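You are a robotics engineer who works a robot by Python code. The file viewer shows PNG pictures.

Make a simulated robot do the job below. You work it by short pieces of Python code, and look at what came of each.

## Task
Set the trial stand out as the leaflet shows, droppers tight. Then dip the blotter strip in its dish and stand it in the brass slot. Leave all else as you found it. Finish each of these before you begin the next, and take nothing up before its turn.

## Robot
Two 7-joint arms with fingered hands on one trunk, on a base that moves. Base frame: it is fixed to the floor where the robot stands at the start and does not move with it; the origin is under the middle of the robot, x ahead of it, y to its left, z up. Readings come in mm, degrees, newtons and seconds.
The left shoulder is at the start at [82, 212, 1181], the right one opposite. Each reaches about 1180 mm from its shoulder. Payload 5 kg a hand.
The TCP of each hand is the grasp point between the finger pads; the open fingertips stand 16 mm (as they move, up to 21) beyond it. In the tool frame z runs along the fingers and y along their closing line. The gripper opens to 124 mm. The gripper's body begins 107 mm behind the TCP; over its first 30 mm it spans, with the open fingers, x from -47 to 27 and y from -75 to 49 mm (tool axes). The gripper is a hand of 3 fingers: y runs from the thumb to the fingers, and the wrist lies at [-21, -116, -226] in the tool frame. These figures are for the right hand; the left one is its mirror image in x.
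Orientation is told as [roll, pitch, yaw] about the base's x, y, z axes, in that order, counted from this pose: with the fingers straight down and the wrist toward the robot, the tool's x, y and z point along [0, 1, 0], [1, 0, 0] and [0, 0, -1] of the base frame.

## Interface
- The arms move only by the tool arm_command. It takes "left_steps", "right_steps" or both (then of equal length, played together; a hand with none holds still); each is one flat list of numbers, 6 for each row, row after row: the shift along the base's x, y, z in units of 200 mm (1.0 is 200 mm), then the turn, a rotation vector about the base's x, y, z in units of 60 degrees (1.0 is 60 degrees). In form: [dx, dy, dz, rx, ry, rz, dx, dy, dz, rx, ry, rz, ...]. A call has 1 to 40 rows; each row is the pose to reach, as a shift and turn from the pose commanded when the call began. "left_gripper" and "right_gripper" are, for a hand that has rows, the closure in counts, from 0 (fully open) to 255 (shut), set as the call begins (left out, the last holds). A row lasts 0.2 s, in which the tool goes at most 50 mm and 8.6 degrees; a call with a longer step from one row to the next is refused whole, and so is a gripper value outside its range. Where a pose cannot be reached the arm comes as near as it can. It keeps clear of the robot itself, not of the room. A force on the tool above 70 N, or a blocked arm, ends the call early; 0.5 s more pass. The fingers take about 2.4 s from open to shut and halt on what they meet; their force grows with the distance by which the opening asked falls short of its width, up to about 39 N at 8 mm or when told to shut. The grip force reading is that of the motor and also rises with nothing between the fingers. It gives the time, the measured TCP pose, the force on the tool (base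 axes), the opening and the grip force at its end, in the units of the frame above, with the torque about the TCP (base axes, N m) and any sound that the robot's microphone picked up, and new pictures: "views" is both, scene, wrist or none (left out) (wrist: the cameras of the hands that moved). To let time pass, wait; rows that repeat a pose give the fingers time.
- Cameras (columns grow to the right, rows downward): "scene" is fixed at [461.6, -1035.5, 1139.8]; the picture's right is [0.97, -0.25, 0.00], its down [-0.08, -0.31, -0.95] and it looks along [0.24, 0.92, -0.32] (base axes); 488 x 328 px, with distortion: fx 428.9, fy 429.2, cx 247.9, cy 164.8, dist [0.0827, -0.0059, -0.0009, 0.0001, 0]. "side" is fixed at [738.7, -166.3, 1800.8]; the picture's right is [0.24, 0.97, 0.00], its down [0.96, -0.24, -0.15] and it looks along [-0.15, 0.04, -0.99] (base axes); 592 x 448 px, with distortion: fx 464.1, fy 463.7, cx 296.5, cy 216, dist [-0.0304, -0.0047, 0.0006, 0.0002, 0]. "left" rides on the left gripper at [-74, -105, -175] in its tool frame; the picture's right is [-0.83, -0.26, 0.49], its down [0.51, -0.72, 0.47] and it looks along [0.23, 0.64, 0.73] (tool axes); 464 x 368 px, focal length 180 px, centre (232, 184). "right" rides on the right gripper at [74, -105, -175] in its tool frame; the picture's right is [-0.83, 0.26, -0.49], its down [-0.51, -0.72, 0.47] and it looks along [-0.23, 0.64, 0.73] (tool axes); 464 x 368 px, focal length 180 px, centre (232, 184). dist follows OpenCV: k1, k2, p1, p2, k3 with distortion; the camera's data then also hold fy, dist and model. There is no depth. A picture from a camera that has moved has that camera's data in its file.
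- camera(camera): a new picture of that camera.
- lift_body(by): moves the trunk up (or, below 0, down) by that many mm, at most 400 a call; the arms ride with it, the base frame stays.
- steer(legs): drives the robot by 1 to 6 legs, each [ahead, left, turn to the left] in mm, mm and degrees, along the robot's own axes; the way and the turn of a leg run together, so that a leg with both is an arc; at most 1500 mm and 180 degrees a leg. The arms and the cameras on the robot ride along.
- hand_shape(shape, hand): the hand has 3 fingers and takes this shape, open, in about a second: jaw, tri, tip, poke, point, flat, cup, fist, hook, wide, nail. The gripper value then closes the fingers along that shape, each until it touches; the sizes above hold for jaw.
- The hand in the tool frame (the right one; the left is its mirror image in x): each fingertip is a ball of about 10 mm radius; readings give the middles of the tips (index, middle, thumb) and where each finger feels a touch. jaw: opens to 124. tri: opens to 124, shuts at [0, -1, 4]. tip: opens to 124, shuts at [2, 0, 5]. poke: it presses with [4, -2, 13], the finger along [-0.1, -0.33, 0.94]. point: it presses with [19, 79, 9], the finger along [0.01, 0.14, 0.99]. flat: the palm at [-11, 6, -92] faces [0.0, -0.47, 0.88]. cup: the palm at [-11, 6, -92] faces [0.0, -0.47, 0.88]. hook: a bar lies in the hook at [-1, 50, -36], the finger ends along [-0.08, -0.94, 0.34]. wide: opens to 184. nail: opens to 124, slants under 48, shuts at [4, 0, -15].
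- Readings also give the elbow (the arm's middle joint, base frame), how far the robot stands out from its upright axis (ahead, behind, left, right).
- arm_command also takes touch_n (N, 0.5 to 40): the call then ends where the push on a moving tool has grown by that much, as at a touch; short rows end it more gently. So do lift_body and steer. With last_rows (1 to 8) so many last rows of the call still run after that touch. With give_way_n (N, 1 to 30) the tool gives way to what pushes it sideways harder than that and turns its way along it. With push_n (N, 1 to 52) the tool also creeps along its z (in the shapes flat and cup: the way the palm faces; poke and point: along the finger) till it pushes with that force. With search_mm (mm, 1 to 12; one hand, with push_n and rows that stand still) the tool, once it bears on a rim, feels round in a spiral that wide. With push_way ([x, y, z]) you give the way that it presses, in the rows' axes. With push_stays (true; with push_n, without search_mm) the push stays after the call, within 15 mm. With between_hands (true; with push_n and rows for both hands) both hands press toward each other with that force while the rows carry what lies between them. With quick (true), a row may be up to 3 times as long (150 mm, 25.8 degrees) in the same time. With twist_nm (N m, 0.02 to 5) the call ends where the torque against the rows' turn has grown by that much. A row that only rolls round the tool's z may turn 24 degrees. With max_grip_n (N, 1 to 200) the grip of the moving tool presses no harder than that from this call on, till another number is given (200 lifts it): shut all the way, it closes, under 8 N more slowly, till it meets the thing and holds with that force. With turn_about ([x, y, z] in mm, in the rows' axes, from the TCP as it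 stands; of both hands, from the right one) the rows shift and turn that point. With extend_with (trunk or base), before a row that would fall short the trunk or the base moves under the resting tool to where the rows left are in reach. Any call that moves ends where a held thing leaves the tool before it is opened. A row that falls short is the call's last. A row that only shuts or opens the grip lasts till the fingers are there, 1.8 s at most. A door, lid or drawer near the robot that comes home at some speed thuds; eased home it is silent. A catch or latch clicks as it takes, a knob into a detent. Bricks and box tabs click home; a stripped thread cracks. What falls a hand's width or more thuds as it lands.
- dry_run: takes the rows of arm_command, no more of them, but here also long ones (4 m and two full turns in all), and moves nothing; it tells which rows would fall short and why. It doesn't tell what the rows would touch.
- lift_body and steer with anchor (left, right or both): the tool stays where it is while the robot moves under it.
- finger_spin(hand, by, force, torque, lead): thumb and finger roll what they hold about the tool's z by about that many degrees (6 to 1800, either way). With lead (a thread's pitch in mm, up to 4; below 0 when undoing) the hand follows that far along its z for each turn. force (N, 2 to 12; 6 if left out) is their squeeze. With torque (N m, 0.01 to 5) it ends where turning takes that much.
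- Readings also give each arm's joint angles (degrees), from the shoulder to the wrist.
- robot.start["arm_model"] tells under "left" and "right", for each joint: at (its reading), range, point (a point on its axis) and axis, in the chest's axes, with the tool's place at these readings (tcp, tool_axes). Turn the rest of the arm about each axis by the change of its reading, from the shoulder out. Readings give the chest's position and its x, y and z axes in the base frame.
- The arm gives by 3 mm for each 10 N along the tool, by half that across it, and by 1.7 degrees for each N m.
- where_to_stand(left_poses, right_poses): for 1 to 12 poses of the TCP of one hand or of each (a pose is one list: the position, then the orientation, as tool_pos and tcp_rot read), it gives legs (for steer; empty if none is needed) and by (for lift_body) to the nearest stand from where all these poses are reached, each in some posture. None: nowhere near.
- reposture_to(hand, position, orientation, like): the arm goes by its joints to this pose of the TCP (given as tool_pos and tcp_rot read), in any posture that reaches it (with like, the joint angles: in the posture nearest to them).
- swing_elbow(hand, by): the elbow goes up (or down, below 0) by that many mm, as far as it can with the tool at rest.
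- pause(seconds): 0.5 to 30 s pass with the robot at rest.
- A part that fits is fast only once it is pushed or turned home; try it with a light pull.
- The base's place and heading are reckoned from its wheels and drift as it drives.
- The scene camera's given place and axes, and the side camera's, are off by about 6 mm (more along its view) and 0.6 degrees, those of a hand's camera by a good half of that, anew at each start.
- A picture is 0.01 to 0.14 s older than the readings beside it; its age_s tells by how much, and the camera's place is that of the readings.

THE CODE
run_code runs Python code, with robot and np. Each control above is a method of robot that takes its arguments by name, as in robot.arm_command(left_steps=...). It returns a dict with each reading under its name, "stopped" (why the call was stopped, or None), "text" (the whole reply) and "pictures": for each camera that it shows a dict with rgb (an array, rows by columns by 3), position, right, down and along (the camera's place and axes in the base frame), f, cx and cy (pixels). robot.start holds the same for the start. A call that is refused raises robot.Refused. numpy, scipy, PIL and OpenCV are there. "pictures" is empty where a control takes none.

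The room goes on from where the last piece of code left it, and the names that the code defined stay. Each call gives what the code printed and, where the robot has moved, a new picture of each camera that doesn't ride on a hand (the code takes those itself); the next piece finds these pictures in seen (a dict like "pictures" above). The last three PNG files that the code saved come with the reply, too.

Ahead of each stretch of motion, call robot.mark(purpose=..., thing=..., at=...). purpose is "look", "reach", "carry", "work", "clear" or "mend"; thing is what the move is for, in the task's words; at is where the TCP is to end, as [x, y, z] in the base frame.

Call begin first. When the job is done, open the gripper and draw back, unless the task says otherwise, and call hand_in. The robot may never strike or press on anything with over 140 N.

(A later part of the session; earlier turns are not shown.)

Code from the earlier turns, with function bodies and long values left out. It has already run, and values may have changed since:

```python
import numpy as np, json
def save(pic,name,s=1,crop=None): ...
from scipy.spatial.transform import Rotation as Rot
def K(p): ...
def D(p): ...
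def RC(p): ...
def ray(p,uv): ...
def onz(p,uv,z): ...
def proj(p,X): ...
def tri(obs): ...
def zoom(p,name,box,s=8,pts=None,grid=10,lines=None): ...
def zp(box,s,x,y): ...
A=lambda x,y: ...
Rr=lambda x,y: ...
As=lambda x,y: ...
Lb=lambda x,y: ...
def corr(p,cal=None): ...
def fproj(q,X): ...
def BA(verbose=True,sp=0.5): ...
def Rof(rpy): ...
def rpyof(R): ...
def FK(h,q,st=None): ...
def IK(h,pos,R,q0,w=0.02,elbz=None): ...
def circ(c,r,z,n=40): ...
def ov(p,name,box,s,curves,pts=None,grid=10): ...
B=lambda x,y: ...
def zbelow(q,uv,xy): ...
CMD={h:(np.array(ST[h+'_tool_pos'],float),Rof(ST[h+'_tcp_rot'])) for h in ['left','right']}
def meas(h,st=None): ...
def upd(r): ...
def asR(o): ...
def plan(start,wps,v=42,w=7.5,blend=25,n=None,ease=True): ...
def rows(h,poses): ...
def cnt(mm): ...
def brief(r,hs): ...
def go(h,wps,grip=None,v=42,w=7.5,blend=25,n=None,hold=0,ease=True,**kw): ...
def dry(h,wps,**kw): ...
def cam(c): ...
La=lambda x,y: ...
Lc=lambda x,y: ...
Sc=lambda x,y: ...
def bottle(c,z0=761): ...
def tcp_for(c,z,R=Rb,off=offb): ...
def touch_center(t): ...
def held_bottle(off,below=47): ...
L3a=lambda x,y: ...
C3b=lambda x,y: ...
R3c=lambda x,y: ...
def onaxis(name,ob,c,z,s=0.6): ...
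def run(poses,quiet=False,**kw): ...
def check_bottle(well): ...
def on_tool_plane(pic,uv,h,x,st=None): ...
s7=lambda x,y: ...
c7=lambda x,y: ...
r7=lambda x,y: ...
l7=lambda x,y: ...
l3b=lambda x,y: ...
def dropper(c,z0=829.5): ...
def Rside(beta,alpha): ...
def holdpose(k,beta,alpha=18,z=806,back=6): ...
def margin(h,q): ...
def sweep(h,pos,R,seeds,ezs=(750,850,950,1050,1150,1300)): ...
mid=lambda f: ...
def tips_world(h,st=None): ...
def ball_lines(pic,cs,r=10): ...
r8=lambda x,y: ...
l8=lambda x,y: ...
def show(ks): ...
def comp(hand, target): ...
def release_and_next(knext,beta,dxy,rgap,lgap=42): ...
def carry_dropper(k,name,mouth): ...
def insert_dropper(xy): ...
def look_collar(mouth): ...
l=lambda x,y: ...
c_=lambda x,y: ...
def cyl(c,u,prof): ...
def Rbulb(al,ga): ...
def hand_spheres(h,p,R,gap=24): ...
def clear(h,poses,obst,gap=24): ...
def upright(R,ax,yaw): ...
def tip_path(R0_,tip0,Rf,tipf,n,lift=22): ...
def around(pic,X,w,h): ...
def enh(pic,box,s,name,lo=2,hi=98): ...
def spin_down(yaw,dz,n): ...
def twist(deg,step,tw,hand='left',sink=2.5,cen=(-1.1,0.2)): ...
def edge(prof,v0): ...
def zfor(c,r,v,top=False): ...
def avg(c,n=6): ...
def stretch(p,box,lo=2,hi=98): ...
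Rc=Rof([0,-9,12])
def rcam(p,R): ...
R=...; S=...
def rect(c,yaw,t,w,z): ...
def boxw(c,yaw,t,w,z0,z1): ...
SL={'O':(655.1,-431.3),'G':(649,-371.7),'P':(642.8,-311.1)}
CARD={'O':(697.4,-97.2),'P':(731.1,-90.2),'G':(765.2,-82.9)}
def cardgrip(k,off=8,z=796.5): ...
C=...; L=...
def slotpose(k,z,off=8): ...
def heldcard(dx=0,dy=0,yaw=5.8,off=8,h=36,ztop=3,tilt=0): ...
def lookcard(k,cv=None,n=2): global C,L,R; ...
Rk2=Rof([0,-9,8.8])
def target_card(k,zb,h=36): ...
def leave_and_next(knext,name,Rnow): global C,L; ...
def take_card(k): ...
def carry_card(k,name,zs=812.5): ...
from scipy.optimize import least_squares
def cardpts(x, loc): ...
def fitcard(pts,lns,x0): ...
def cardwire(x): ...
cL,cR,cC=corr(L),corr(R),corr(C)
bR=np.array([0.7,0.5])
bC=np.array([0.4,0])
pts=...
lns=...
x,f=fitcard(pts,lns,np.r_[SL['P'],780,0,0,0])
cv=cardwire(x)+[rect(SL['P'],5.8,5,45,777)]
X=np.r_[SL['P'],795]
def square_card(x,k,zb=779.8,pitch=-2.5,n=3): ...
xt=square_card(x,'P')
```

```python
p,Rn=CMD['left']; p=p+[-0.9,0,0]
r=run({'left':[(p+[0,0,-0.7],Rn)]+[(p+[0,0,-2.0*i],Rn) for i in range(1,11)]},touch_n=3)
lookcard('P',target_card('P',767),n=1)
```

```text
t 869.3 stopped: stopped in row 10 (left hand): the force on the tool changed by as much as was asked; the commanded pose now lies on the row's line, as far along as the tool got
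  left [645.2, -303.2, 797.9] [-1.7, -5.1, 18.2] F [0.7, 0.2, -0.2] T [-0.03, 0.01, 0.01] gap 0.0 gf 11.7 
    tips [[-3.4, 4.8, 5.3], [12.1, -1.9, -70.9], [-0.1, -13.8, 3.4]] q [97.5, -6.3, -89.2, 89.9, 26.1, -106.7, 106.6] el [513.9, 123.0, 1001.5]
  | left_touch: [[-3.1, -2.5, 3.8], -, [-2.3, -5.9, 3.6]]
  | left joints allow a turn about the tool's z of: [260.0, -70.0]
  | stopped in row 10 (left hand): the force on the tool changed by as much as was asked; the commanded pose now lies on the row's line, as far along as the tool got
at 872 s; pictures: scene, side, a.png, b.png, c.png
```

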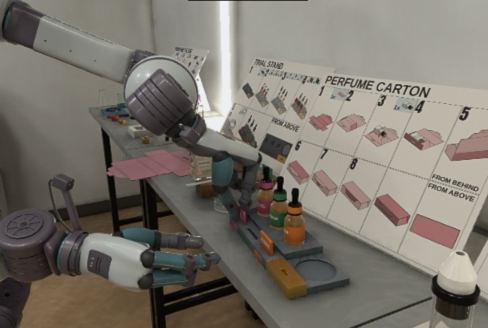

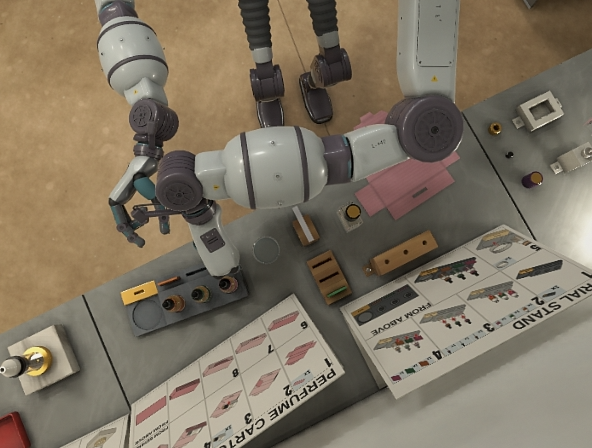

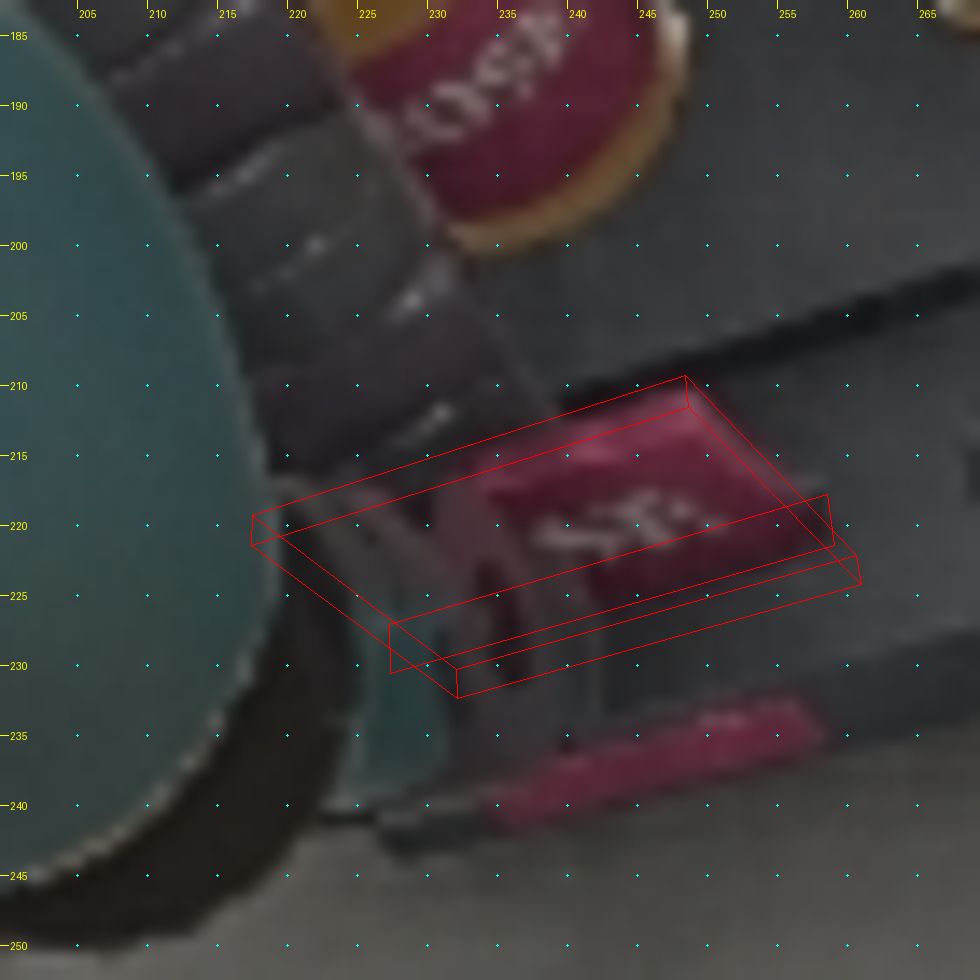

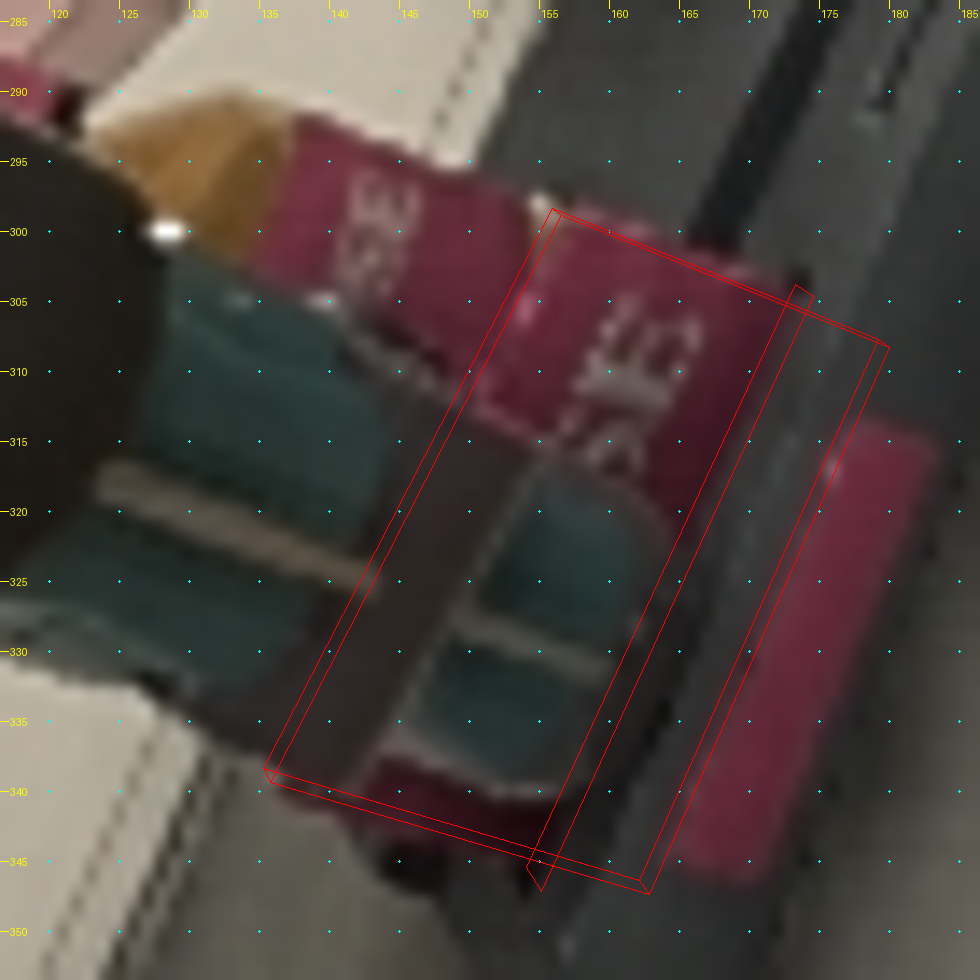

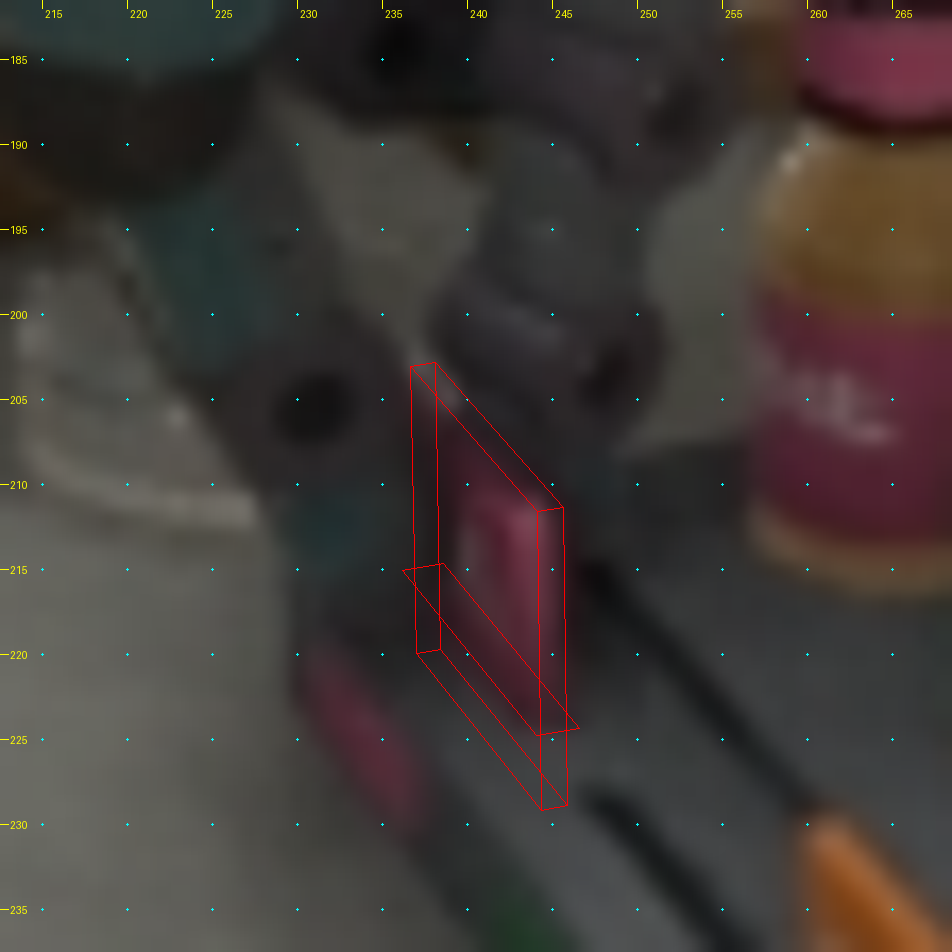

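```python
def leave_and_next(knext,name,dx=0):
    p,Rnow=CMD['left']
    robot.mark(purpose='clear',thing='name card',at=(p+[0,0,26]).tolist())
    r=run({'left':[(p+[0,0,0.3],Rnow),(p+[dx,0,5],Rnow),(p+[dx,0,24],Rnow)]},left_gripper=cnt(14),quiet=True); print(r['left_finger_gap'],r['left_wrist_force'])
    g=cardgrip(knext)
    wl=[(p+[-10,25,50],Rof([0,-9,14])),([670,-180,852],Rof([0,-9,12])),(g+[-4,-6,52],Rc),(g+[0,0,24],Rc)]
    ps=plan(CMD['left'],wl,v=42,blend=16)
    d=robot.dry_run(left_steps=rows('left',ps)); print(len(ps),d['text'].split('\n')[0])
    if 'every row is in reach' not in d['text']: return
    robot.mark(purpose='reach',thing=name+' name card',at=g.tolist())
    r=run({'left':ps})
    global L,C
    L=avg('left',2); C=avg('scene',2)
    cvc=boxw(CARD[knext],12,3,42,771,799.5)
    ov(L,'a.png',around(L,np.r_[CARD[knext],790],80,70),12,cvc,grid=5)
    ov(C,'b.png',(225,140,305,270),8,cvc,grid=5)
leave_and_next('G','green',dx=-3)
```

```text
16.9 [0.2, 0.2, -0.4]
10 every row is in reach
t 879.6 stopped: None
  left [762.6, -77.0, 821.7] [0.3, -8.9, 11.9] F [-1.2, 0.6, -0.1] T [0.03, 0.01, -0.01] gap 17.0 gf 0.0 
    tips [[-2.9, 16.8, 5.5], [12.6, -3.3, -57.1], [-0.5, -18.3, 2.4]] q [103.6, 20.5, -89.9, 102.8, 27.3, -92.0, 94.4] el [521.3, 343.9, 1050.6]
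  | left joints allow a turn about the tool's z of: [250.0, -80.0]
at 883 s; pictures: scene, side, a.png, b.png
```

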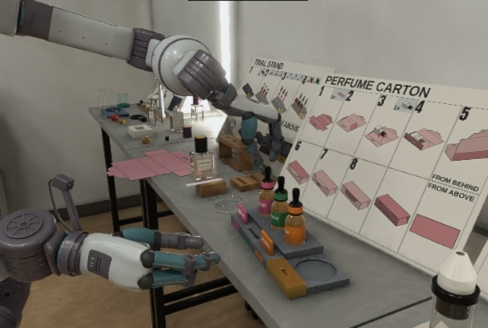

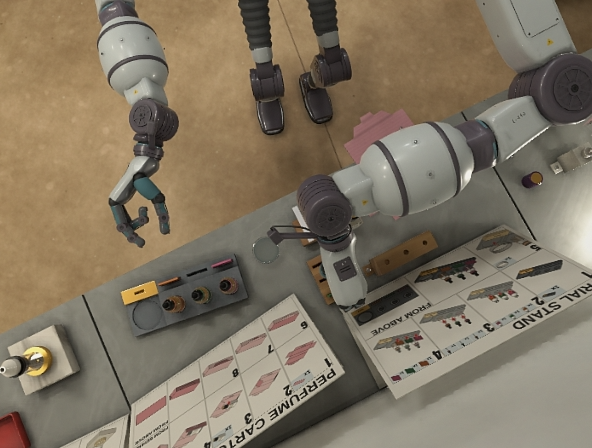

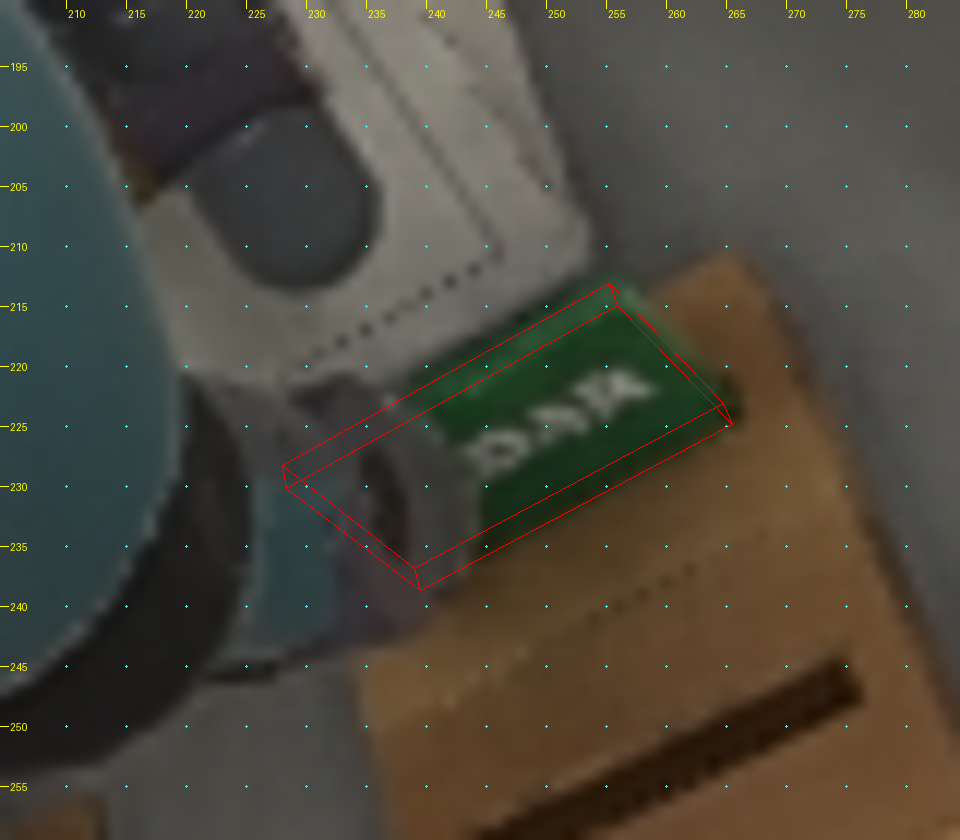

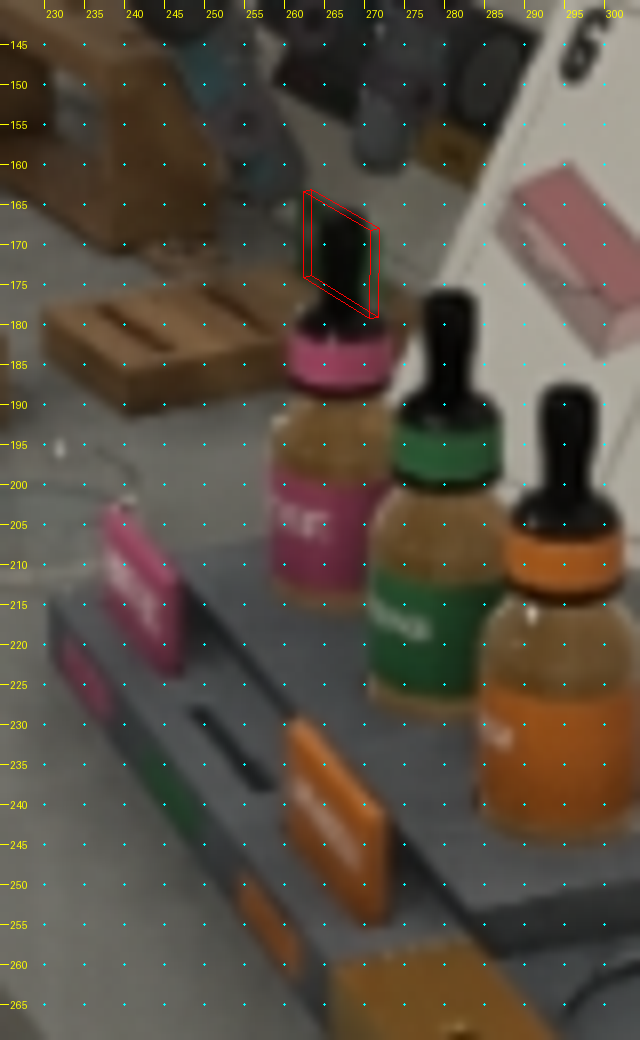

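```python
S_old=S; S=avg('side',3); C=avg('scene',3); R=avg('right',2)
import cv2
def shift_between(a,b,box):
    x0,y0,x1,y1=box; A=np.asarray(a['rgb']).astype(np.float32).mean(2)[y0:y1,x0:x1]; B=np.asarray(b['rgb']).astype(np.float32).mean(2)[y0:y1,x0:x1]
    W=np.eye(2,3,dtype=np.float32); cc,W=cv2.findTransformECC(A,B,W,cv2.MOTION_TRANSLATION,(3,200,1e-6),None,1); return W[:,2].round(2),round(cc,3)
for nm,b in [('brass',(116,276,158,308)),('slotG',(184,260,208,282)),('corner',(226,285,252,305)),('lowc',(126,322,150,342)),('ref',(20,340,80,400))]: print(nm,shift_between(S_old,S,b))
cvs=[rect(SL[k],5.8,5,45,777) for k in 'OGP']+[rect((662.5,-502.2),5.8,4,20,778)]
ov(C,'b.png',(225,198,305,285),11,cvs,grid=5)
ov(S,'c.png',(120,248,240,305),9,cvs,grid=5)
```

```text
brass (array([ 0.25, -0.09], dtype=float32), 0.975)
slotG (array([0.69, 0.7 ], dtype=float32), 0.977)
corner (array([0.25, 1.53], dtype=float32), 0.876)
lowc (array([-0.2 , -0.03], dtype=float32), 0.949)
ref (array([-0.,  0.], dtype=float32), 1.0)
at 892 s; pictures: b.png, c.png
```

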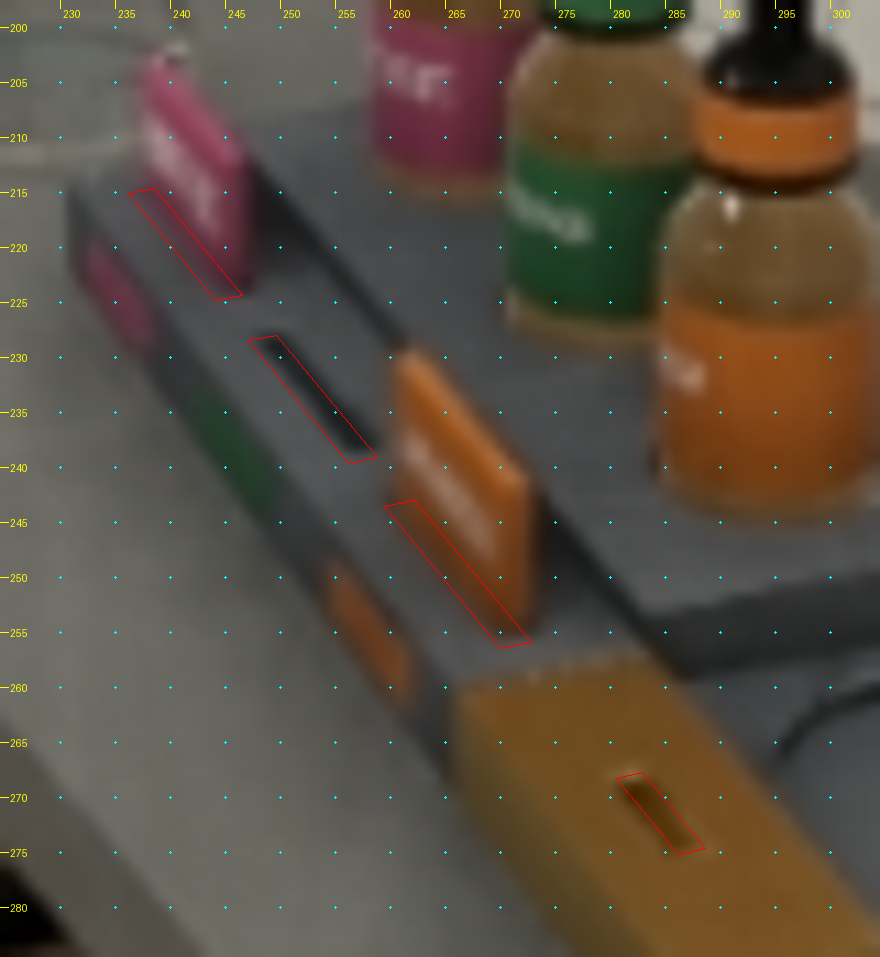

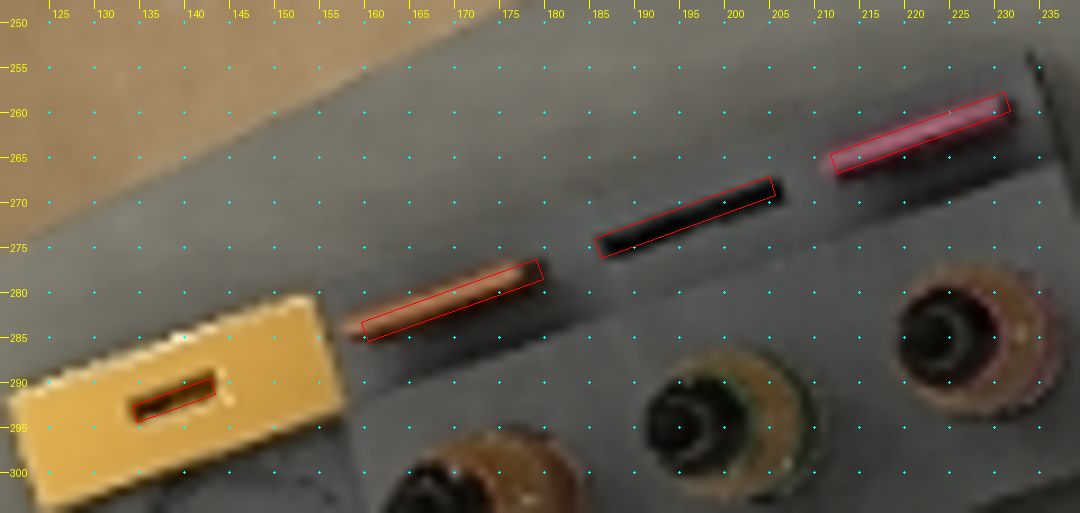

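```python
SL['G']=(650.7,-370.8); SL['O']=(655.9,-430.4); SL['P']=(645.4,-310.3); YAW=5.0
def take_card(k,dx=-0.7):
    g=cardgrip(k)+[dx,1.0,0]
    r=run({'left':[(np.array([g[0],g[1],z]),Rc) for z in (814,807,801,798,g[2])]},touch_n=3,quiet=True); print(r['stopped'],r['left_tool_pos'],g)
    if r['stopped']: return False
    r=run({'left':[CMD['left']]*2},left_gripper=255,max_grip_n=12)
    return r['left_finger_force']>8 and r['left_finger_gap']<3
def target_card(k,zb,h=36): return boxw(SL[k],YAW,3,42,zb,zb+h)
def lookcard(k,cv,n=2):
    global L,R,C
    L=avg('left',n); R=avg('right',n); C=avg('scene',n); cv=cv+[rect(SL[k],YAW,5,45,777)]
    X=np.r_[SL[k],795]
    ov(L,'a.png',around(L,X,70,70),14,cv,grid=5); ov(R,'b.png',around(R,X,70,70),14,cv,grid=5); ov(C,'c.png',around(C,X,56,56),17,cv,grid=5)
if take_card('G'):
    r=carry_card('G','green',zs=813.5); lookcard('G',target_card('G',781.5))
```

```text
None [761.1, -76.8, 796.6] [762.23670647 -74.17481919 796.5       ]
t 900.7 stopped: None
  left [761.0, -76.8, 796.4] [0.3, -8.9, 11.8] F [-0.4, -0.6, 0.7] T [0.03, 0.0, 0.07] gap 3.0 gf 11.9 
    tips [[-4.0, 9.2, 4.7], [12.8, -4.1, -66.6], [-0.7, -8.7, 2.5]] q [102.7, 20.4, -91.3, 102.0, 26.0, -90.5, 95.3] el [520.5, 343.8, 1041.9]
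  | left_mean force: [-0.33, -0.06, 0.12]
  | left_touch: [[-3.6, 3.3, 3.7], -, [0.6, -0.8, 4.1]]
  | right_mean force: [-0.11, -0.03, -0.24]
  | left joints allow a turn about the tool's z of: [250.0, -80.0]
at 901 s; pictures: scene, side
```

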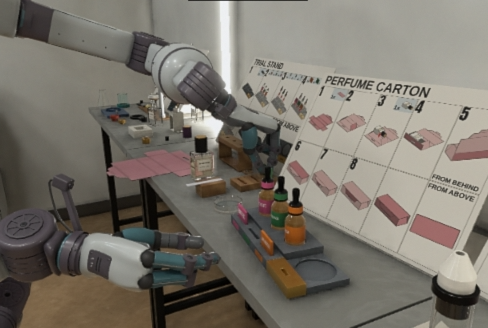

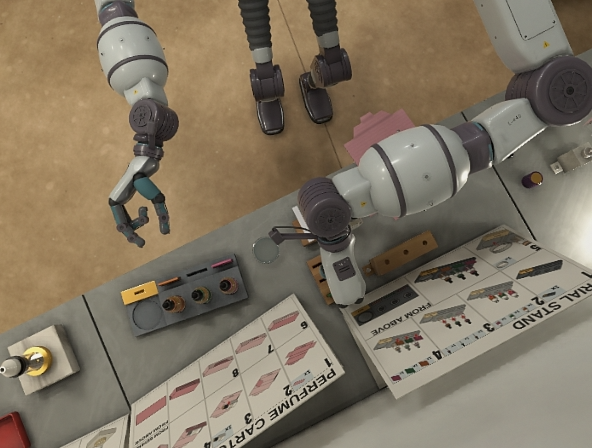

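```python
_sp=slotpose
def slotpose(k,z,off=8): return _sp(k,z,off)+[-2.0,0,0]
r=carry_card('G','green',zs=813.5); lookcard('G',target_card('G',781.5))
```

```text
15 every row is in reach
t 909.4 stopped: None
  left [647.2, -362.7, 813.6] [0.2, -8.8, 8.4] F [-0.1, 0.0, -0.7] T [-0.02, -0.01, -0.01] gap 3.6 gf 12.1 
    tips [[-4.4, 8.4, 4.9], [11.8, -2.6, -70.4], [-0.7, -9.2, 3.3]] q [101.4, -12.0, -92.7, 84.2, 26.2, -100.8, 100.9] el [517.1, 78.1, 1033.5]
  | left_touch: [[-2.9, 3.3, 4.3], -, [-0.7, -0.7, 3.4]]
  | left joints allow a turn about the tool's z of: [180.0, -40.0]
at 914 s; pictures: scene, side, a.png, b.png, c.png
```

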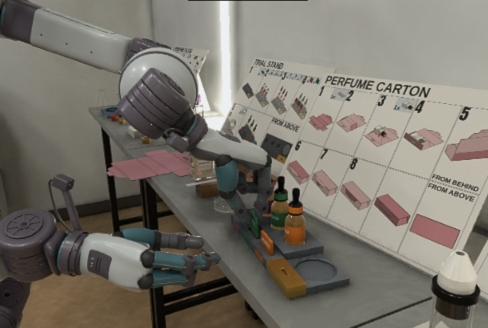

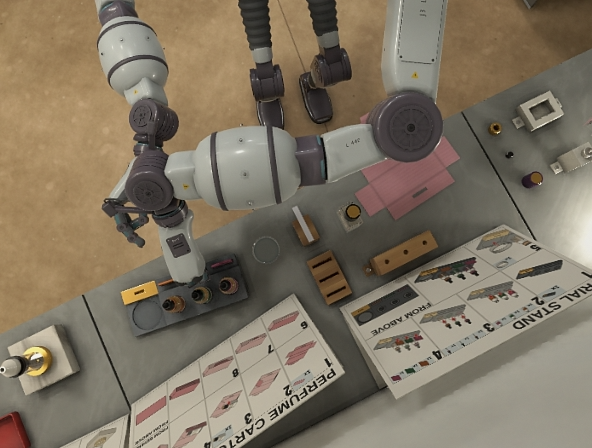

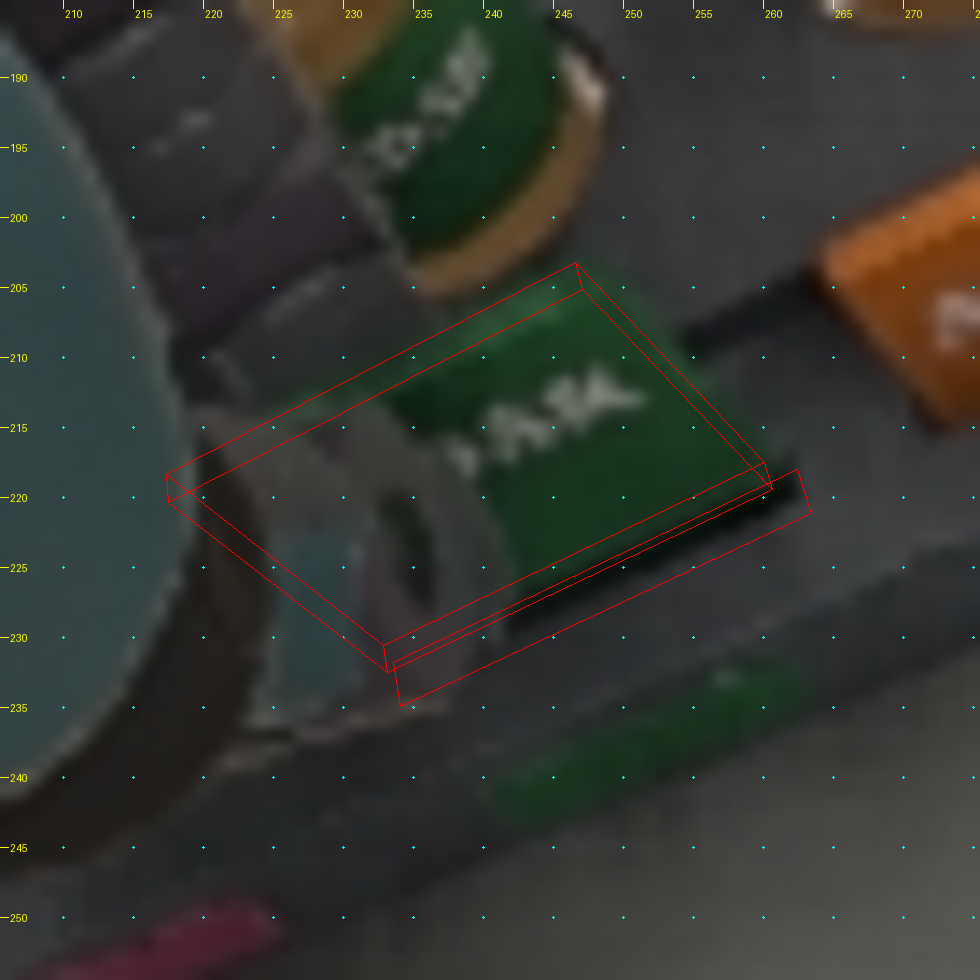

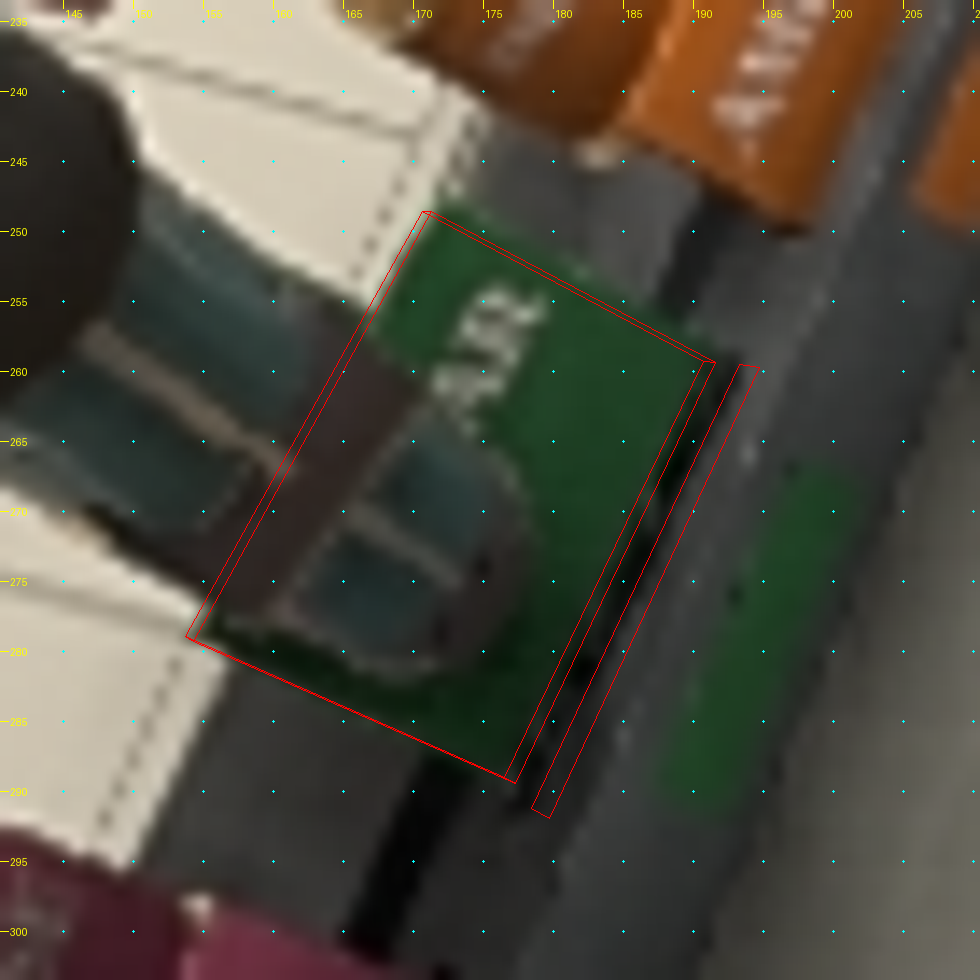

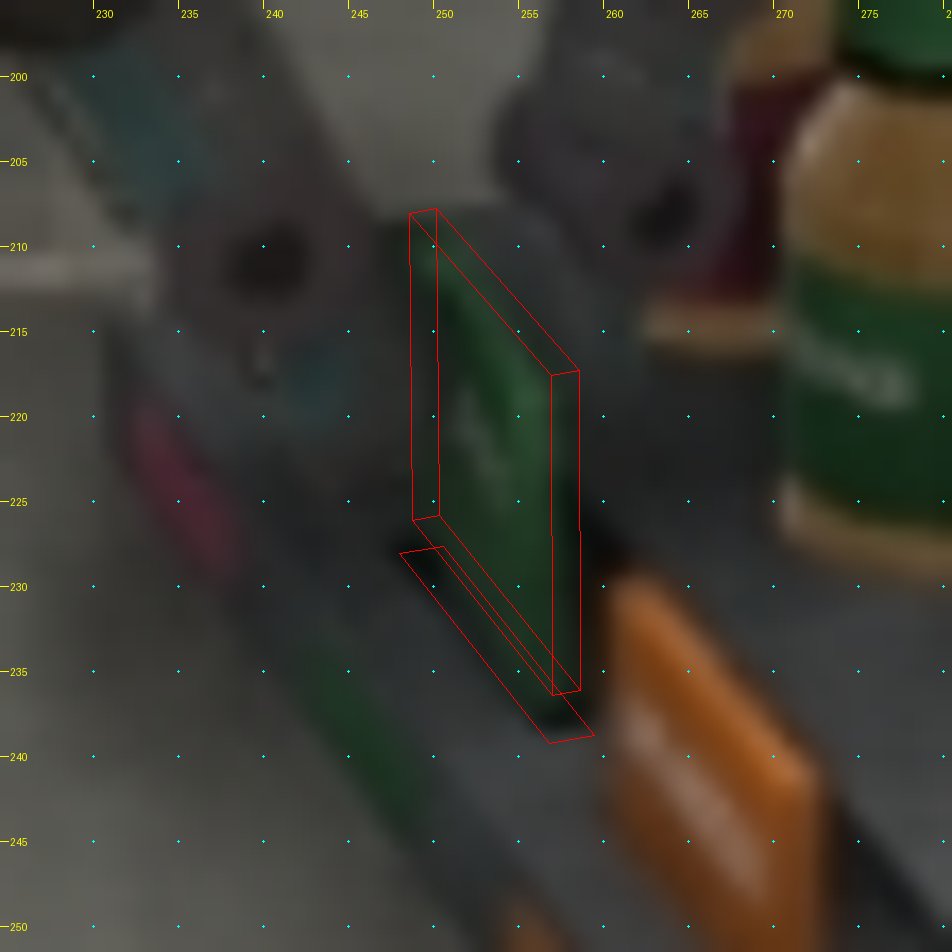

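```python
p,Rn=CMD['left']; p=p+[0.8,0.7,0]
r=run({'left':[(p+[0,0,-1.2],Rn)]+[(p+[0,0,-1-2.0*i],Rn) for i in range(1,11)]},touch_n=3)
lookcard('G',target_card('G',767),n=1)
```

```text
t 919.9 stopped: stopped in row 4 (left hand): the force on the tool changed by as much as was asked; the commanded pose now lies on the row's line, as far along as the tool got
  left [649.2, -363.3, 809.6] [0.0, -9.1, 8.4] F [0.0, 0.0, 1.2] T [-0.04, -0.02, 0.0] gap 2.2 gf 12.3 
    tips [[-4.4, 8.4, 4.9], [11.8, -2.6, -70.4], [-0.7, -9.2, 3.3]] q [101.1, -11.8, -92.8, 84.2, 25.8, -100.4, 100.9] el [514.1, 79.9, 1031.7]
  | left_touch: [[-3.1, 2.9, 4.5], -, [-3.0, -1.0, 4.0]]
  | left joints allow a turn about the tool's z of: [180.0, -40.0]
  | stopped in row 4 (left hand): the force on the tool changed by as much as was asked; the commanded pose now lies on the row's line, as far along as the tool got
at 923 s; pictures: scene, side, a.png, b.png, c.png
```

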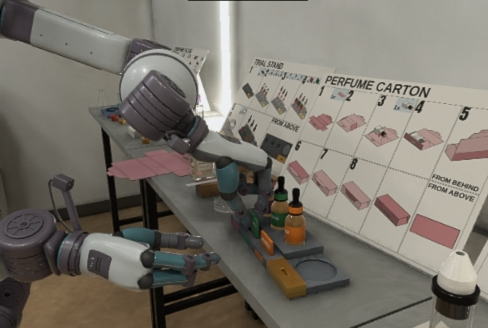

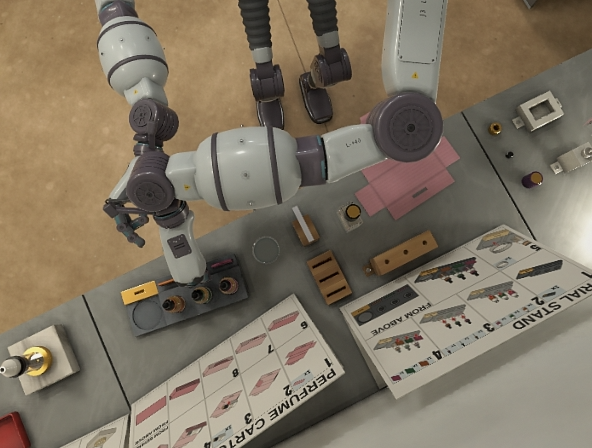

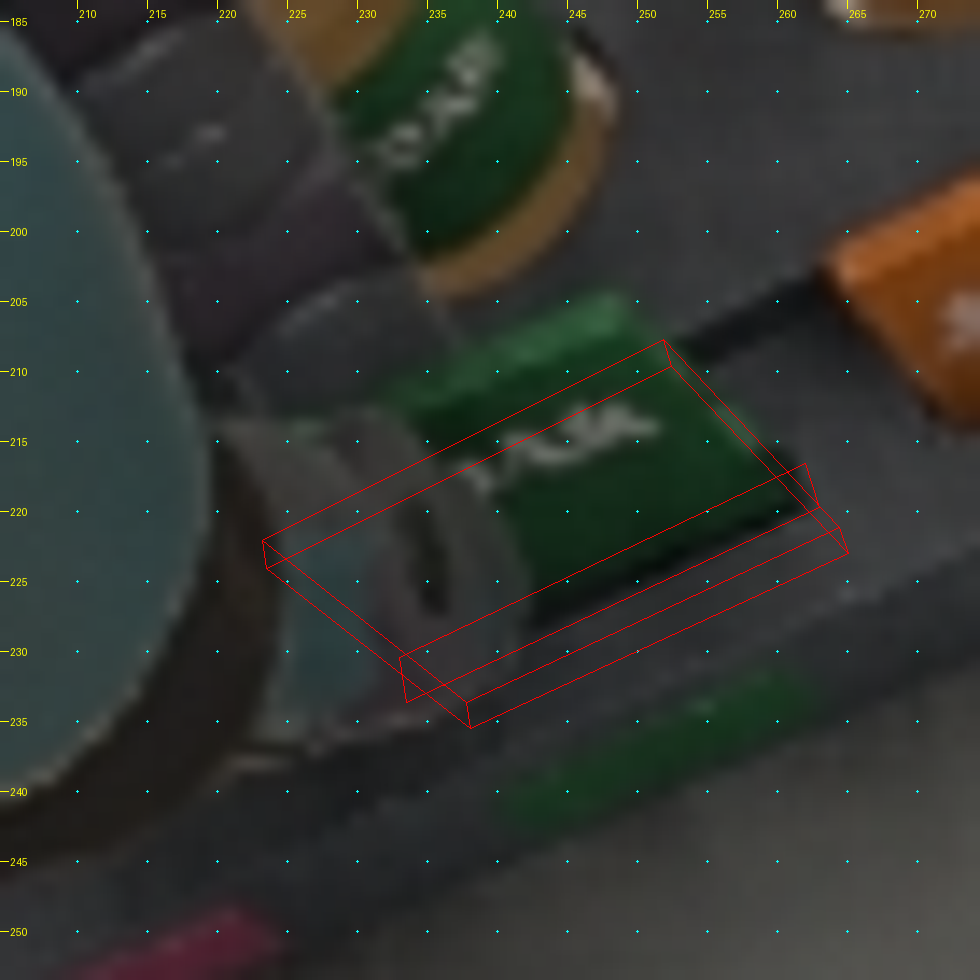

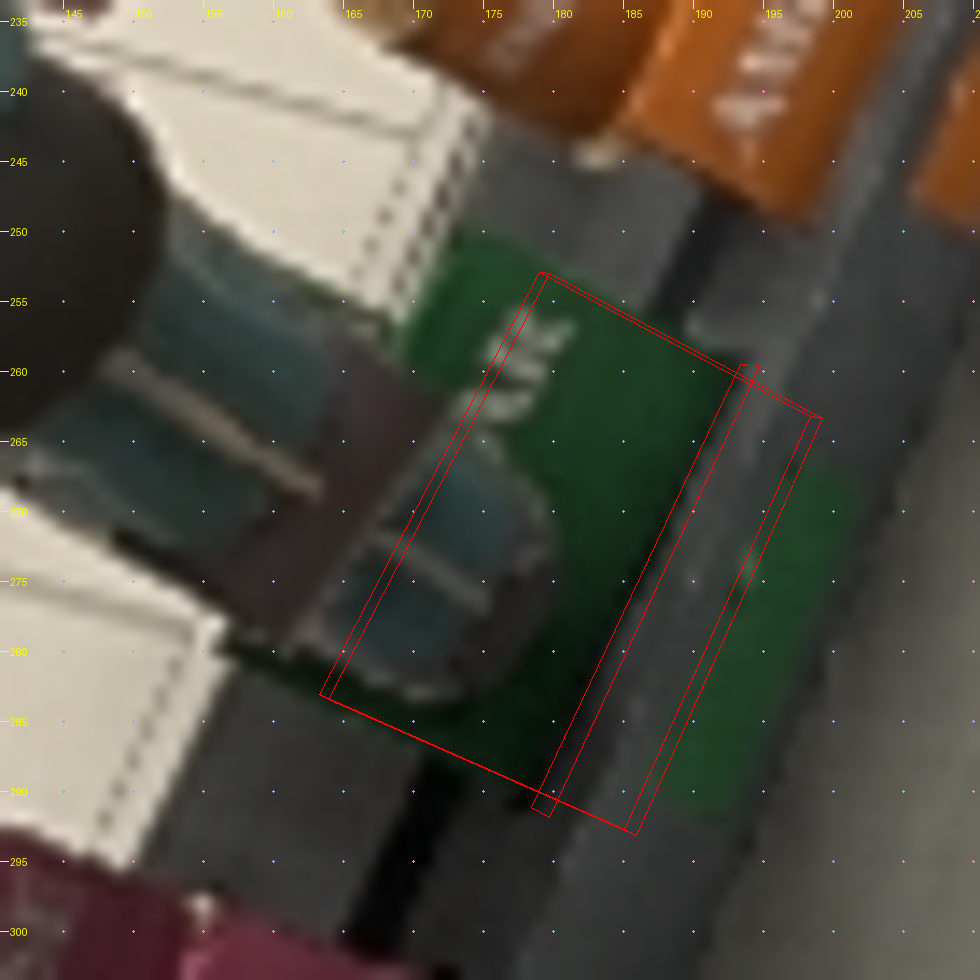

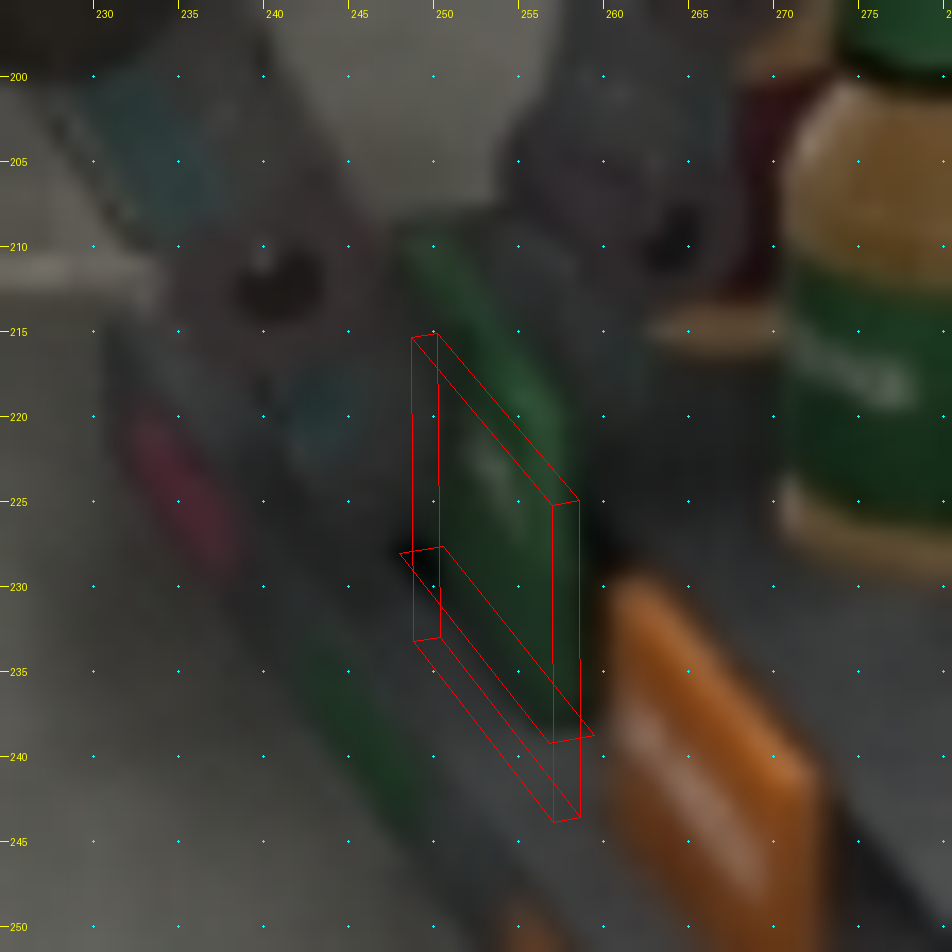

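```python
L=avg('left',4); C=avg('scene',4); R=avg('right',3)
b=(236,208,268,236); zoom(stretch(L,b,1,90),'a.png',b,30,grid=5)
b=(244,218,264,244); zoom(stretch(C,b,1,90),'b.png',b,36,grid=5)
b=(168,250,200,298); zoom(stretch(R,b,1,95),'c.png',b,20,grid=5)
```

```text
at 934 s; pictures: a.png, b.png, c.png
```

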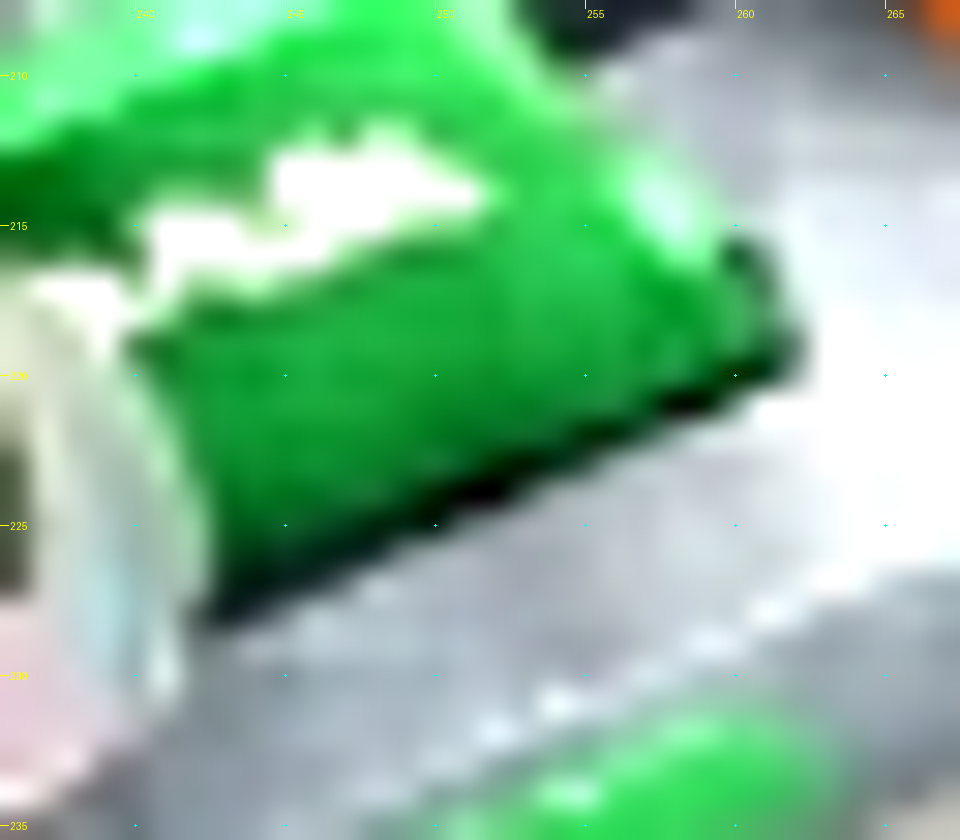

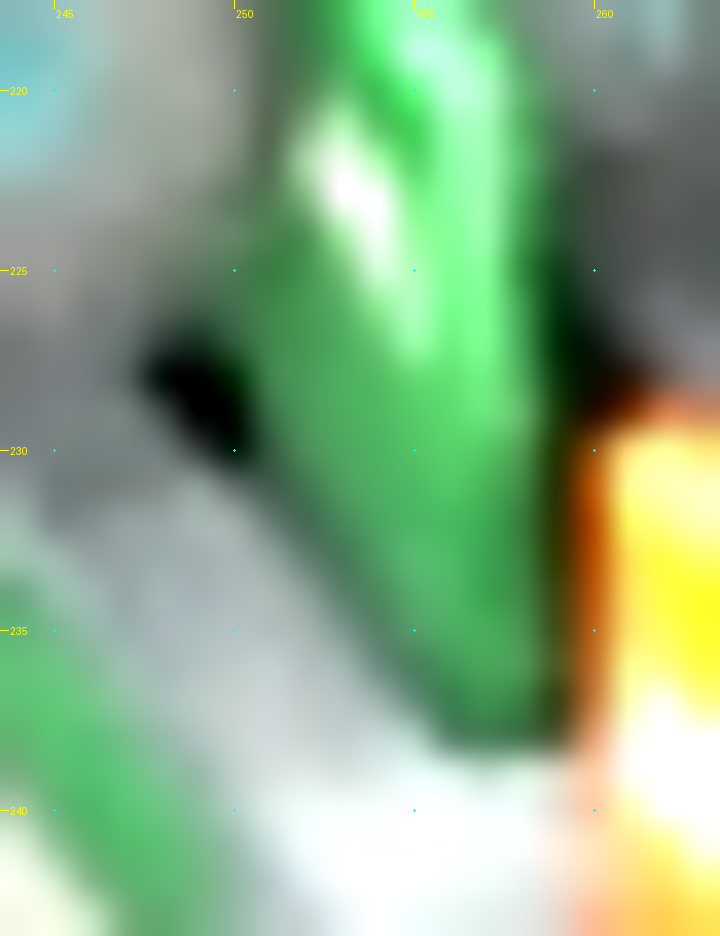

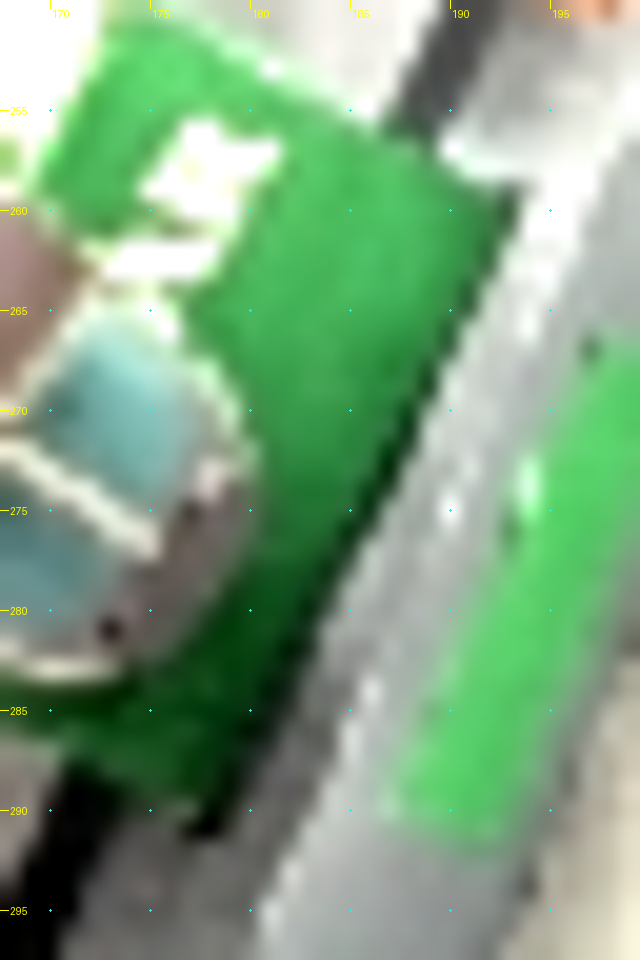

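```python
p,Rn=CMD['left']; Rn=Rot.from_euler('z',2,degrees=True).as_matrix()@Rn; p=p+[-1.0,0.5,0]
r=run({'left':[(p+[0,0,0.8],Rn)]+[(p+[0,0,0.5-2.0*i],Rn) for i in range(1,10)]},touch_n=3)
lookcard('G',target_card('G',767),n=1)
```

```text
t 939.8 stopped: stopped in row 4 (left hand): the force on the tool changed by as much as was asked; the commanded pose now lies on the row's line, as far along as the tool got
  left [647.4, -361.7, 810.0] [0.1, -9.0, 10.5] F [0.3, 0.2, 1.0] T [0.01, 0.05, -0.06] gap 2.2 gf 11.6 
    tips [[-4.4, 8.4, 4.9], [11.8, -2.6, -70.4], [-0.7, -9.2, 3.3]] q [100.7, -12.3, -92.5, 83.6, 25.6, -101.9, 102.0] el [513.6, 75.8, 1029.0]
  | left_touch: [[-3.4, 3.5, 4.6], -, [-1.7, -1.3, 4.0]]
  | left joints allow a turn about the tool's z of: [180.0, -40.0]
  | stopped in row 4 (left hand): the force on the tool changed by as much as was asked; the commanded pose now lies on the row's line, as far along as the tool got
at 943 s; pictures: scene, side, a.png, b.png, c.png
```

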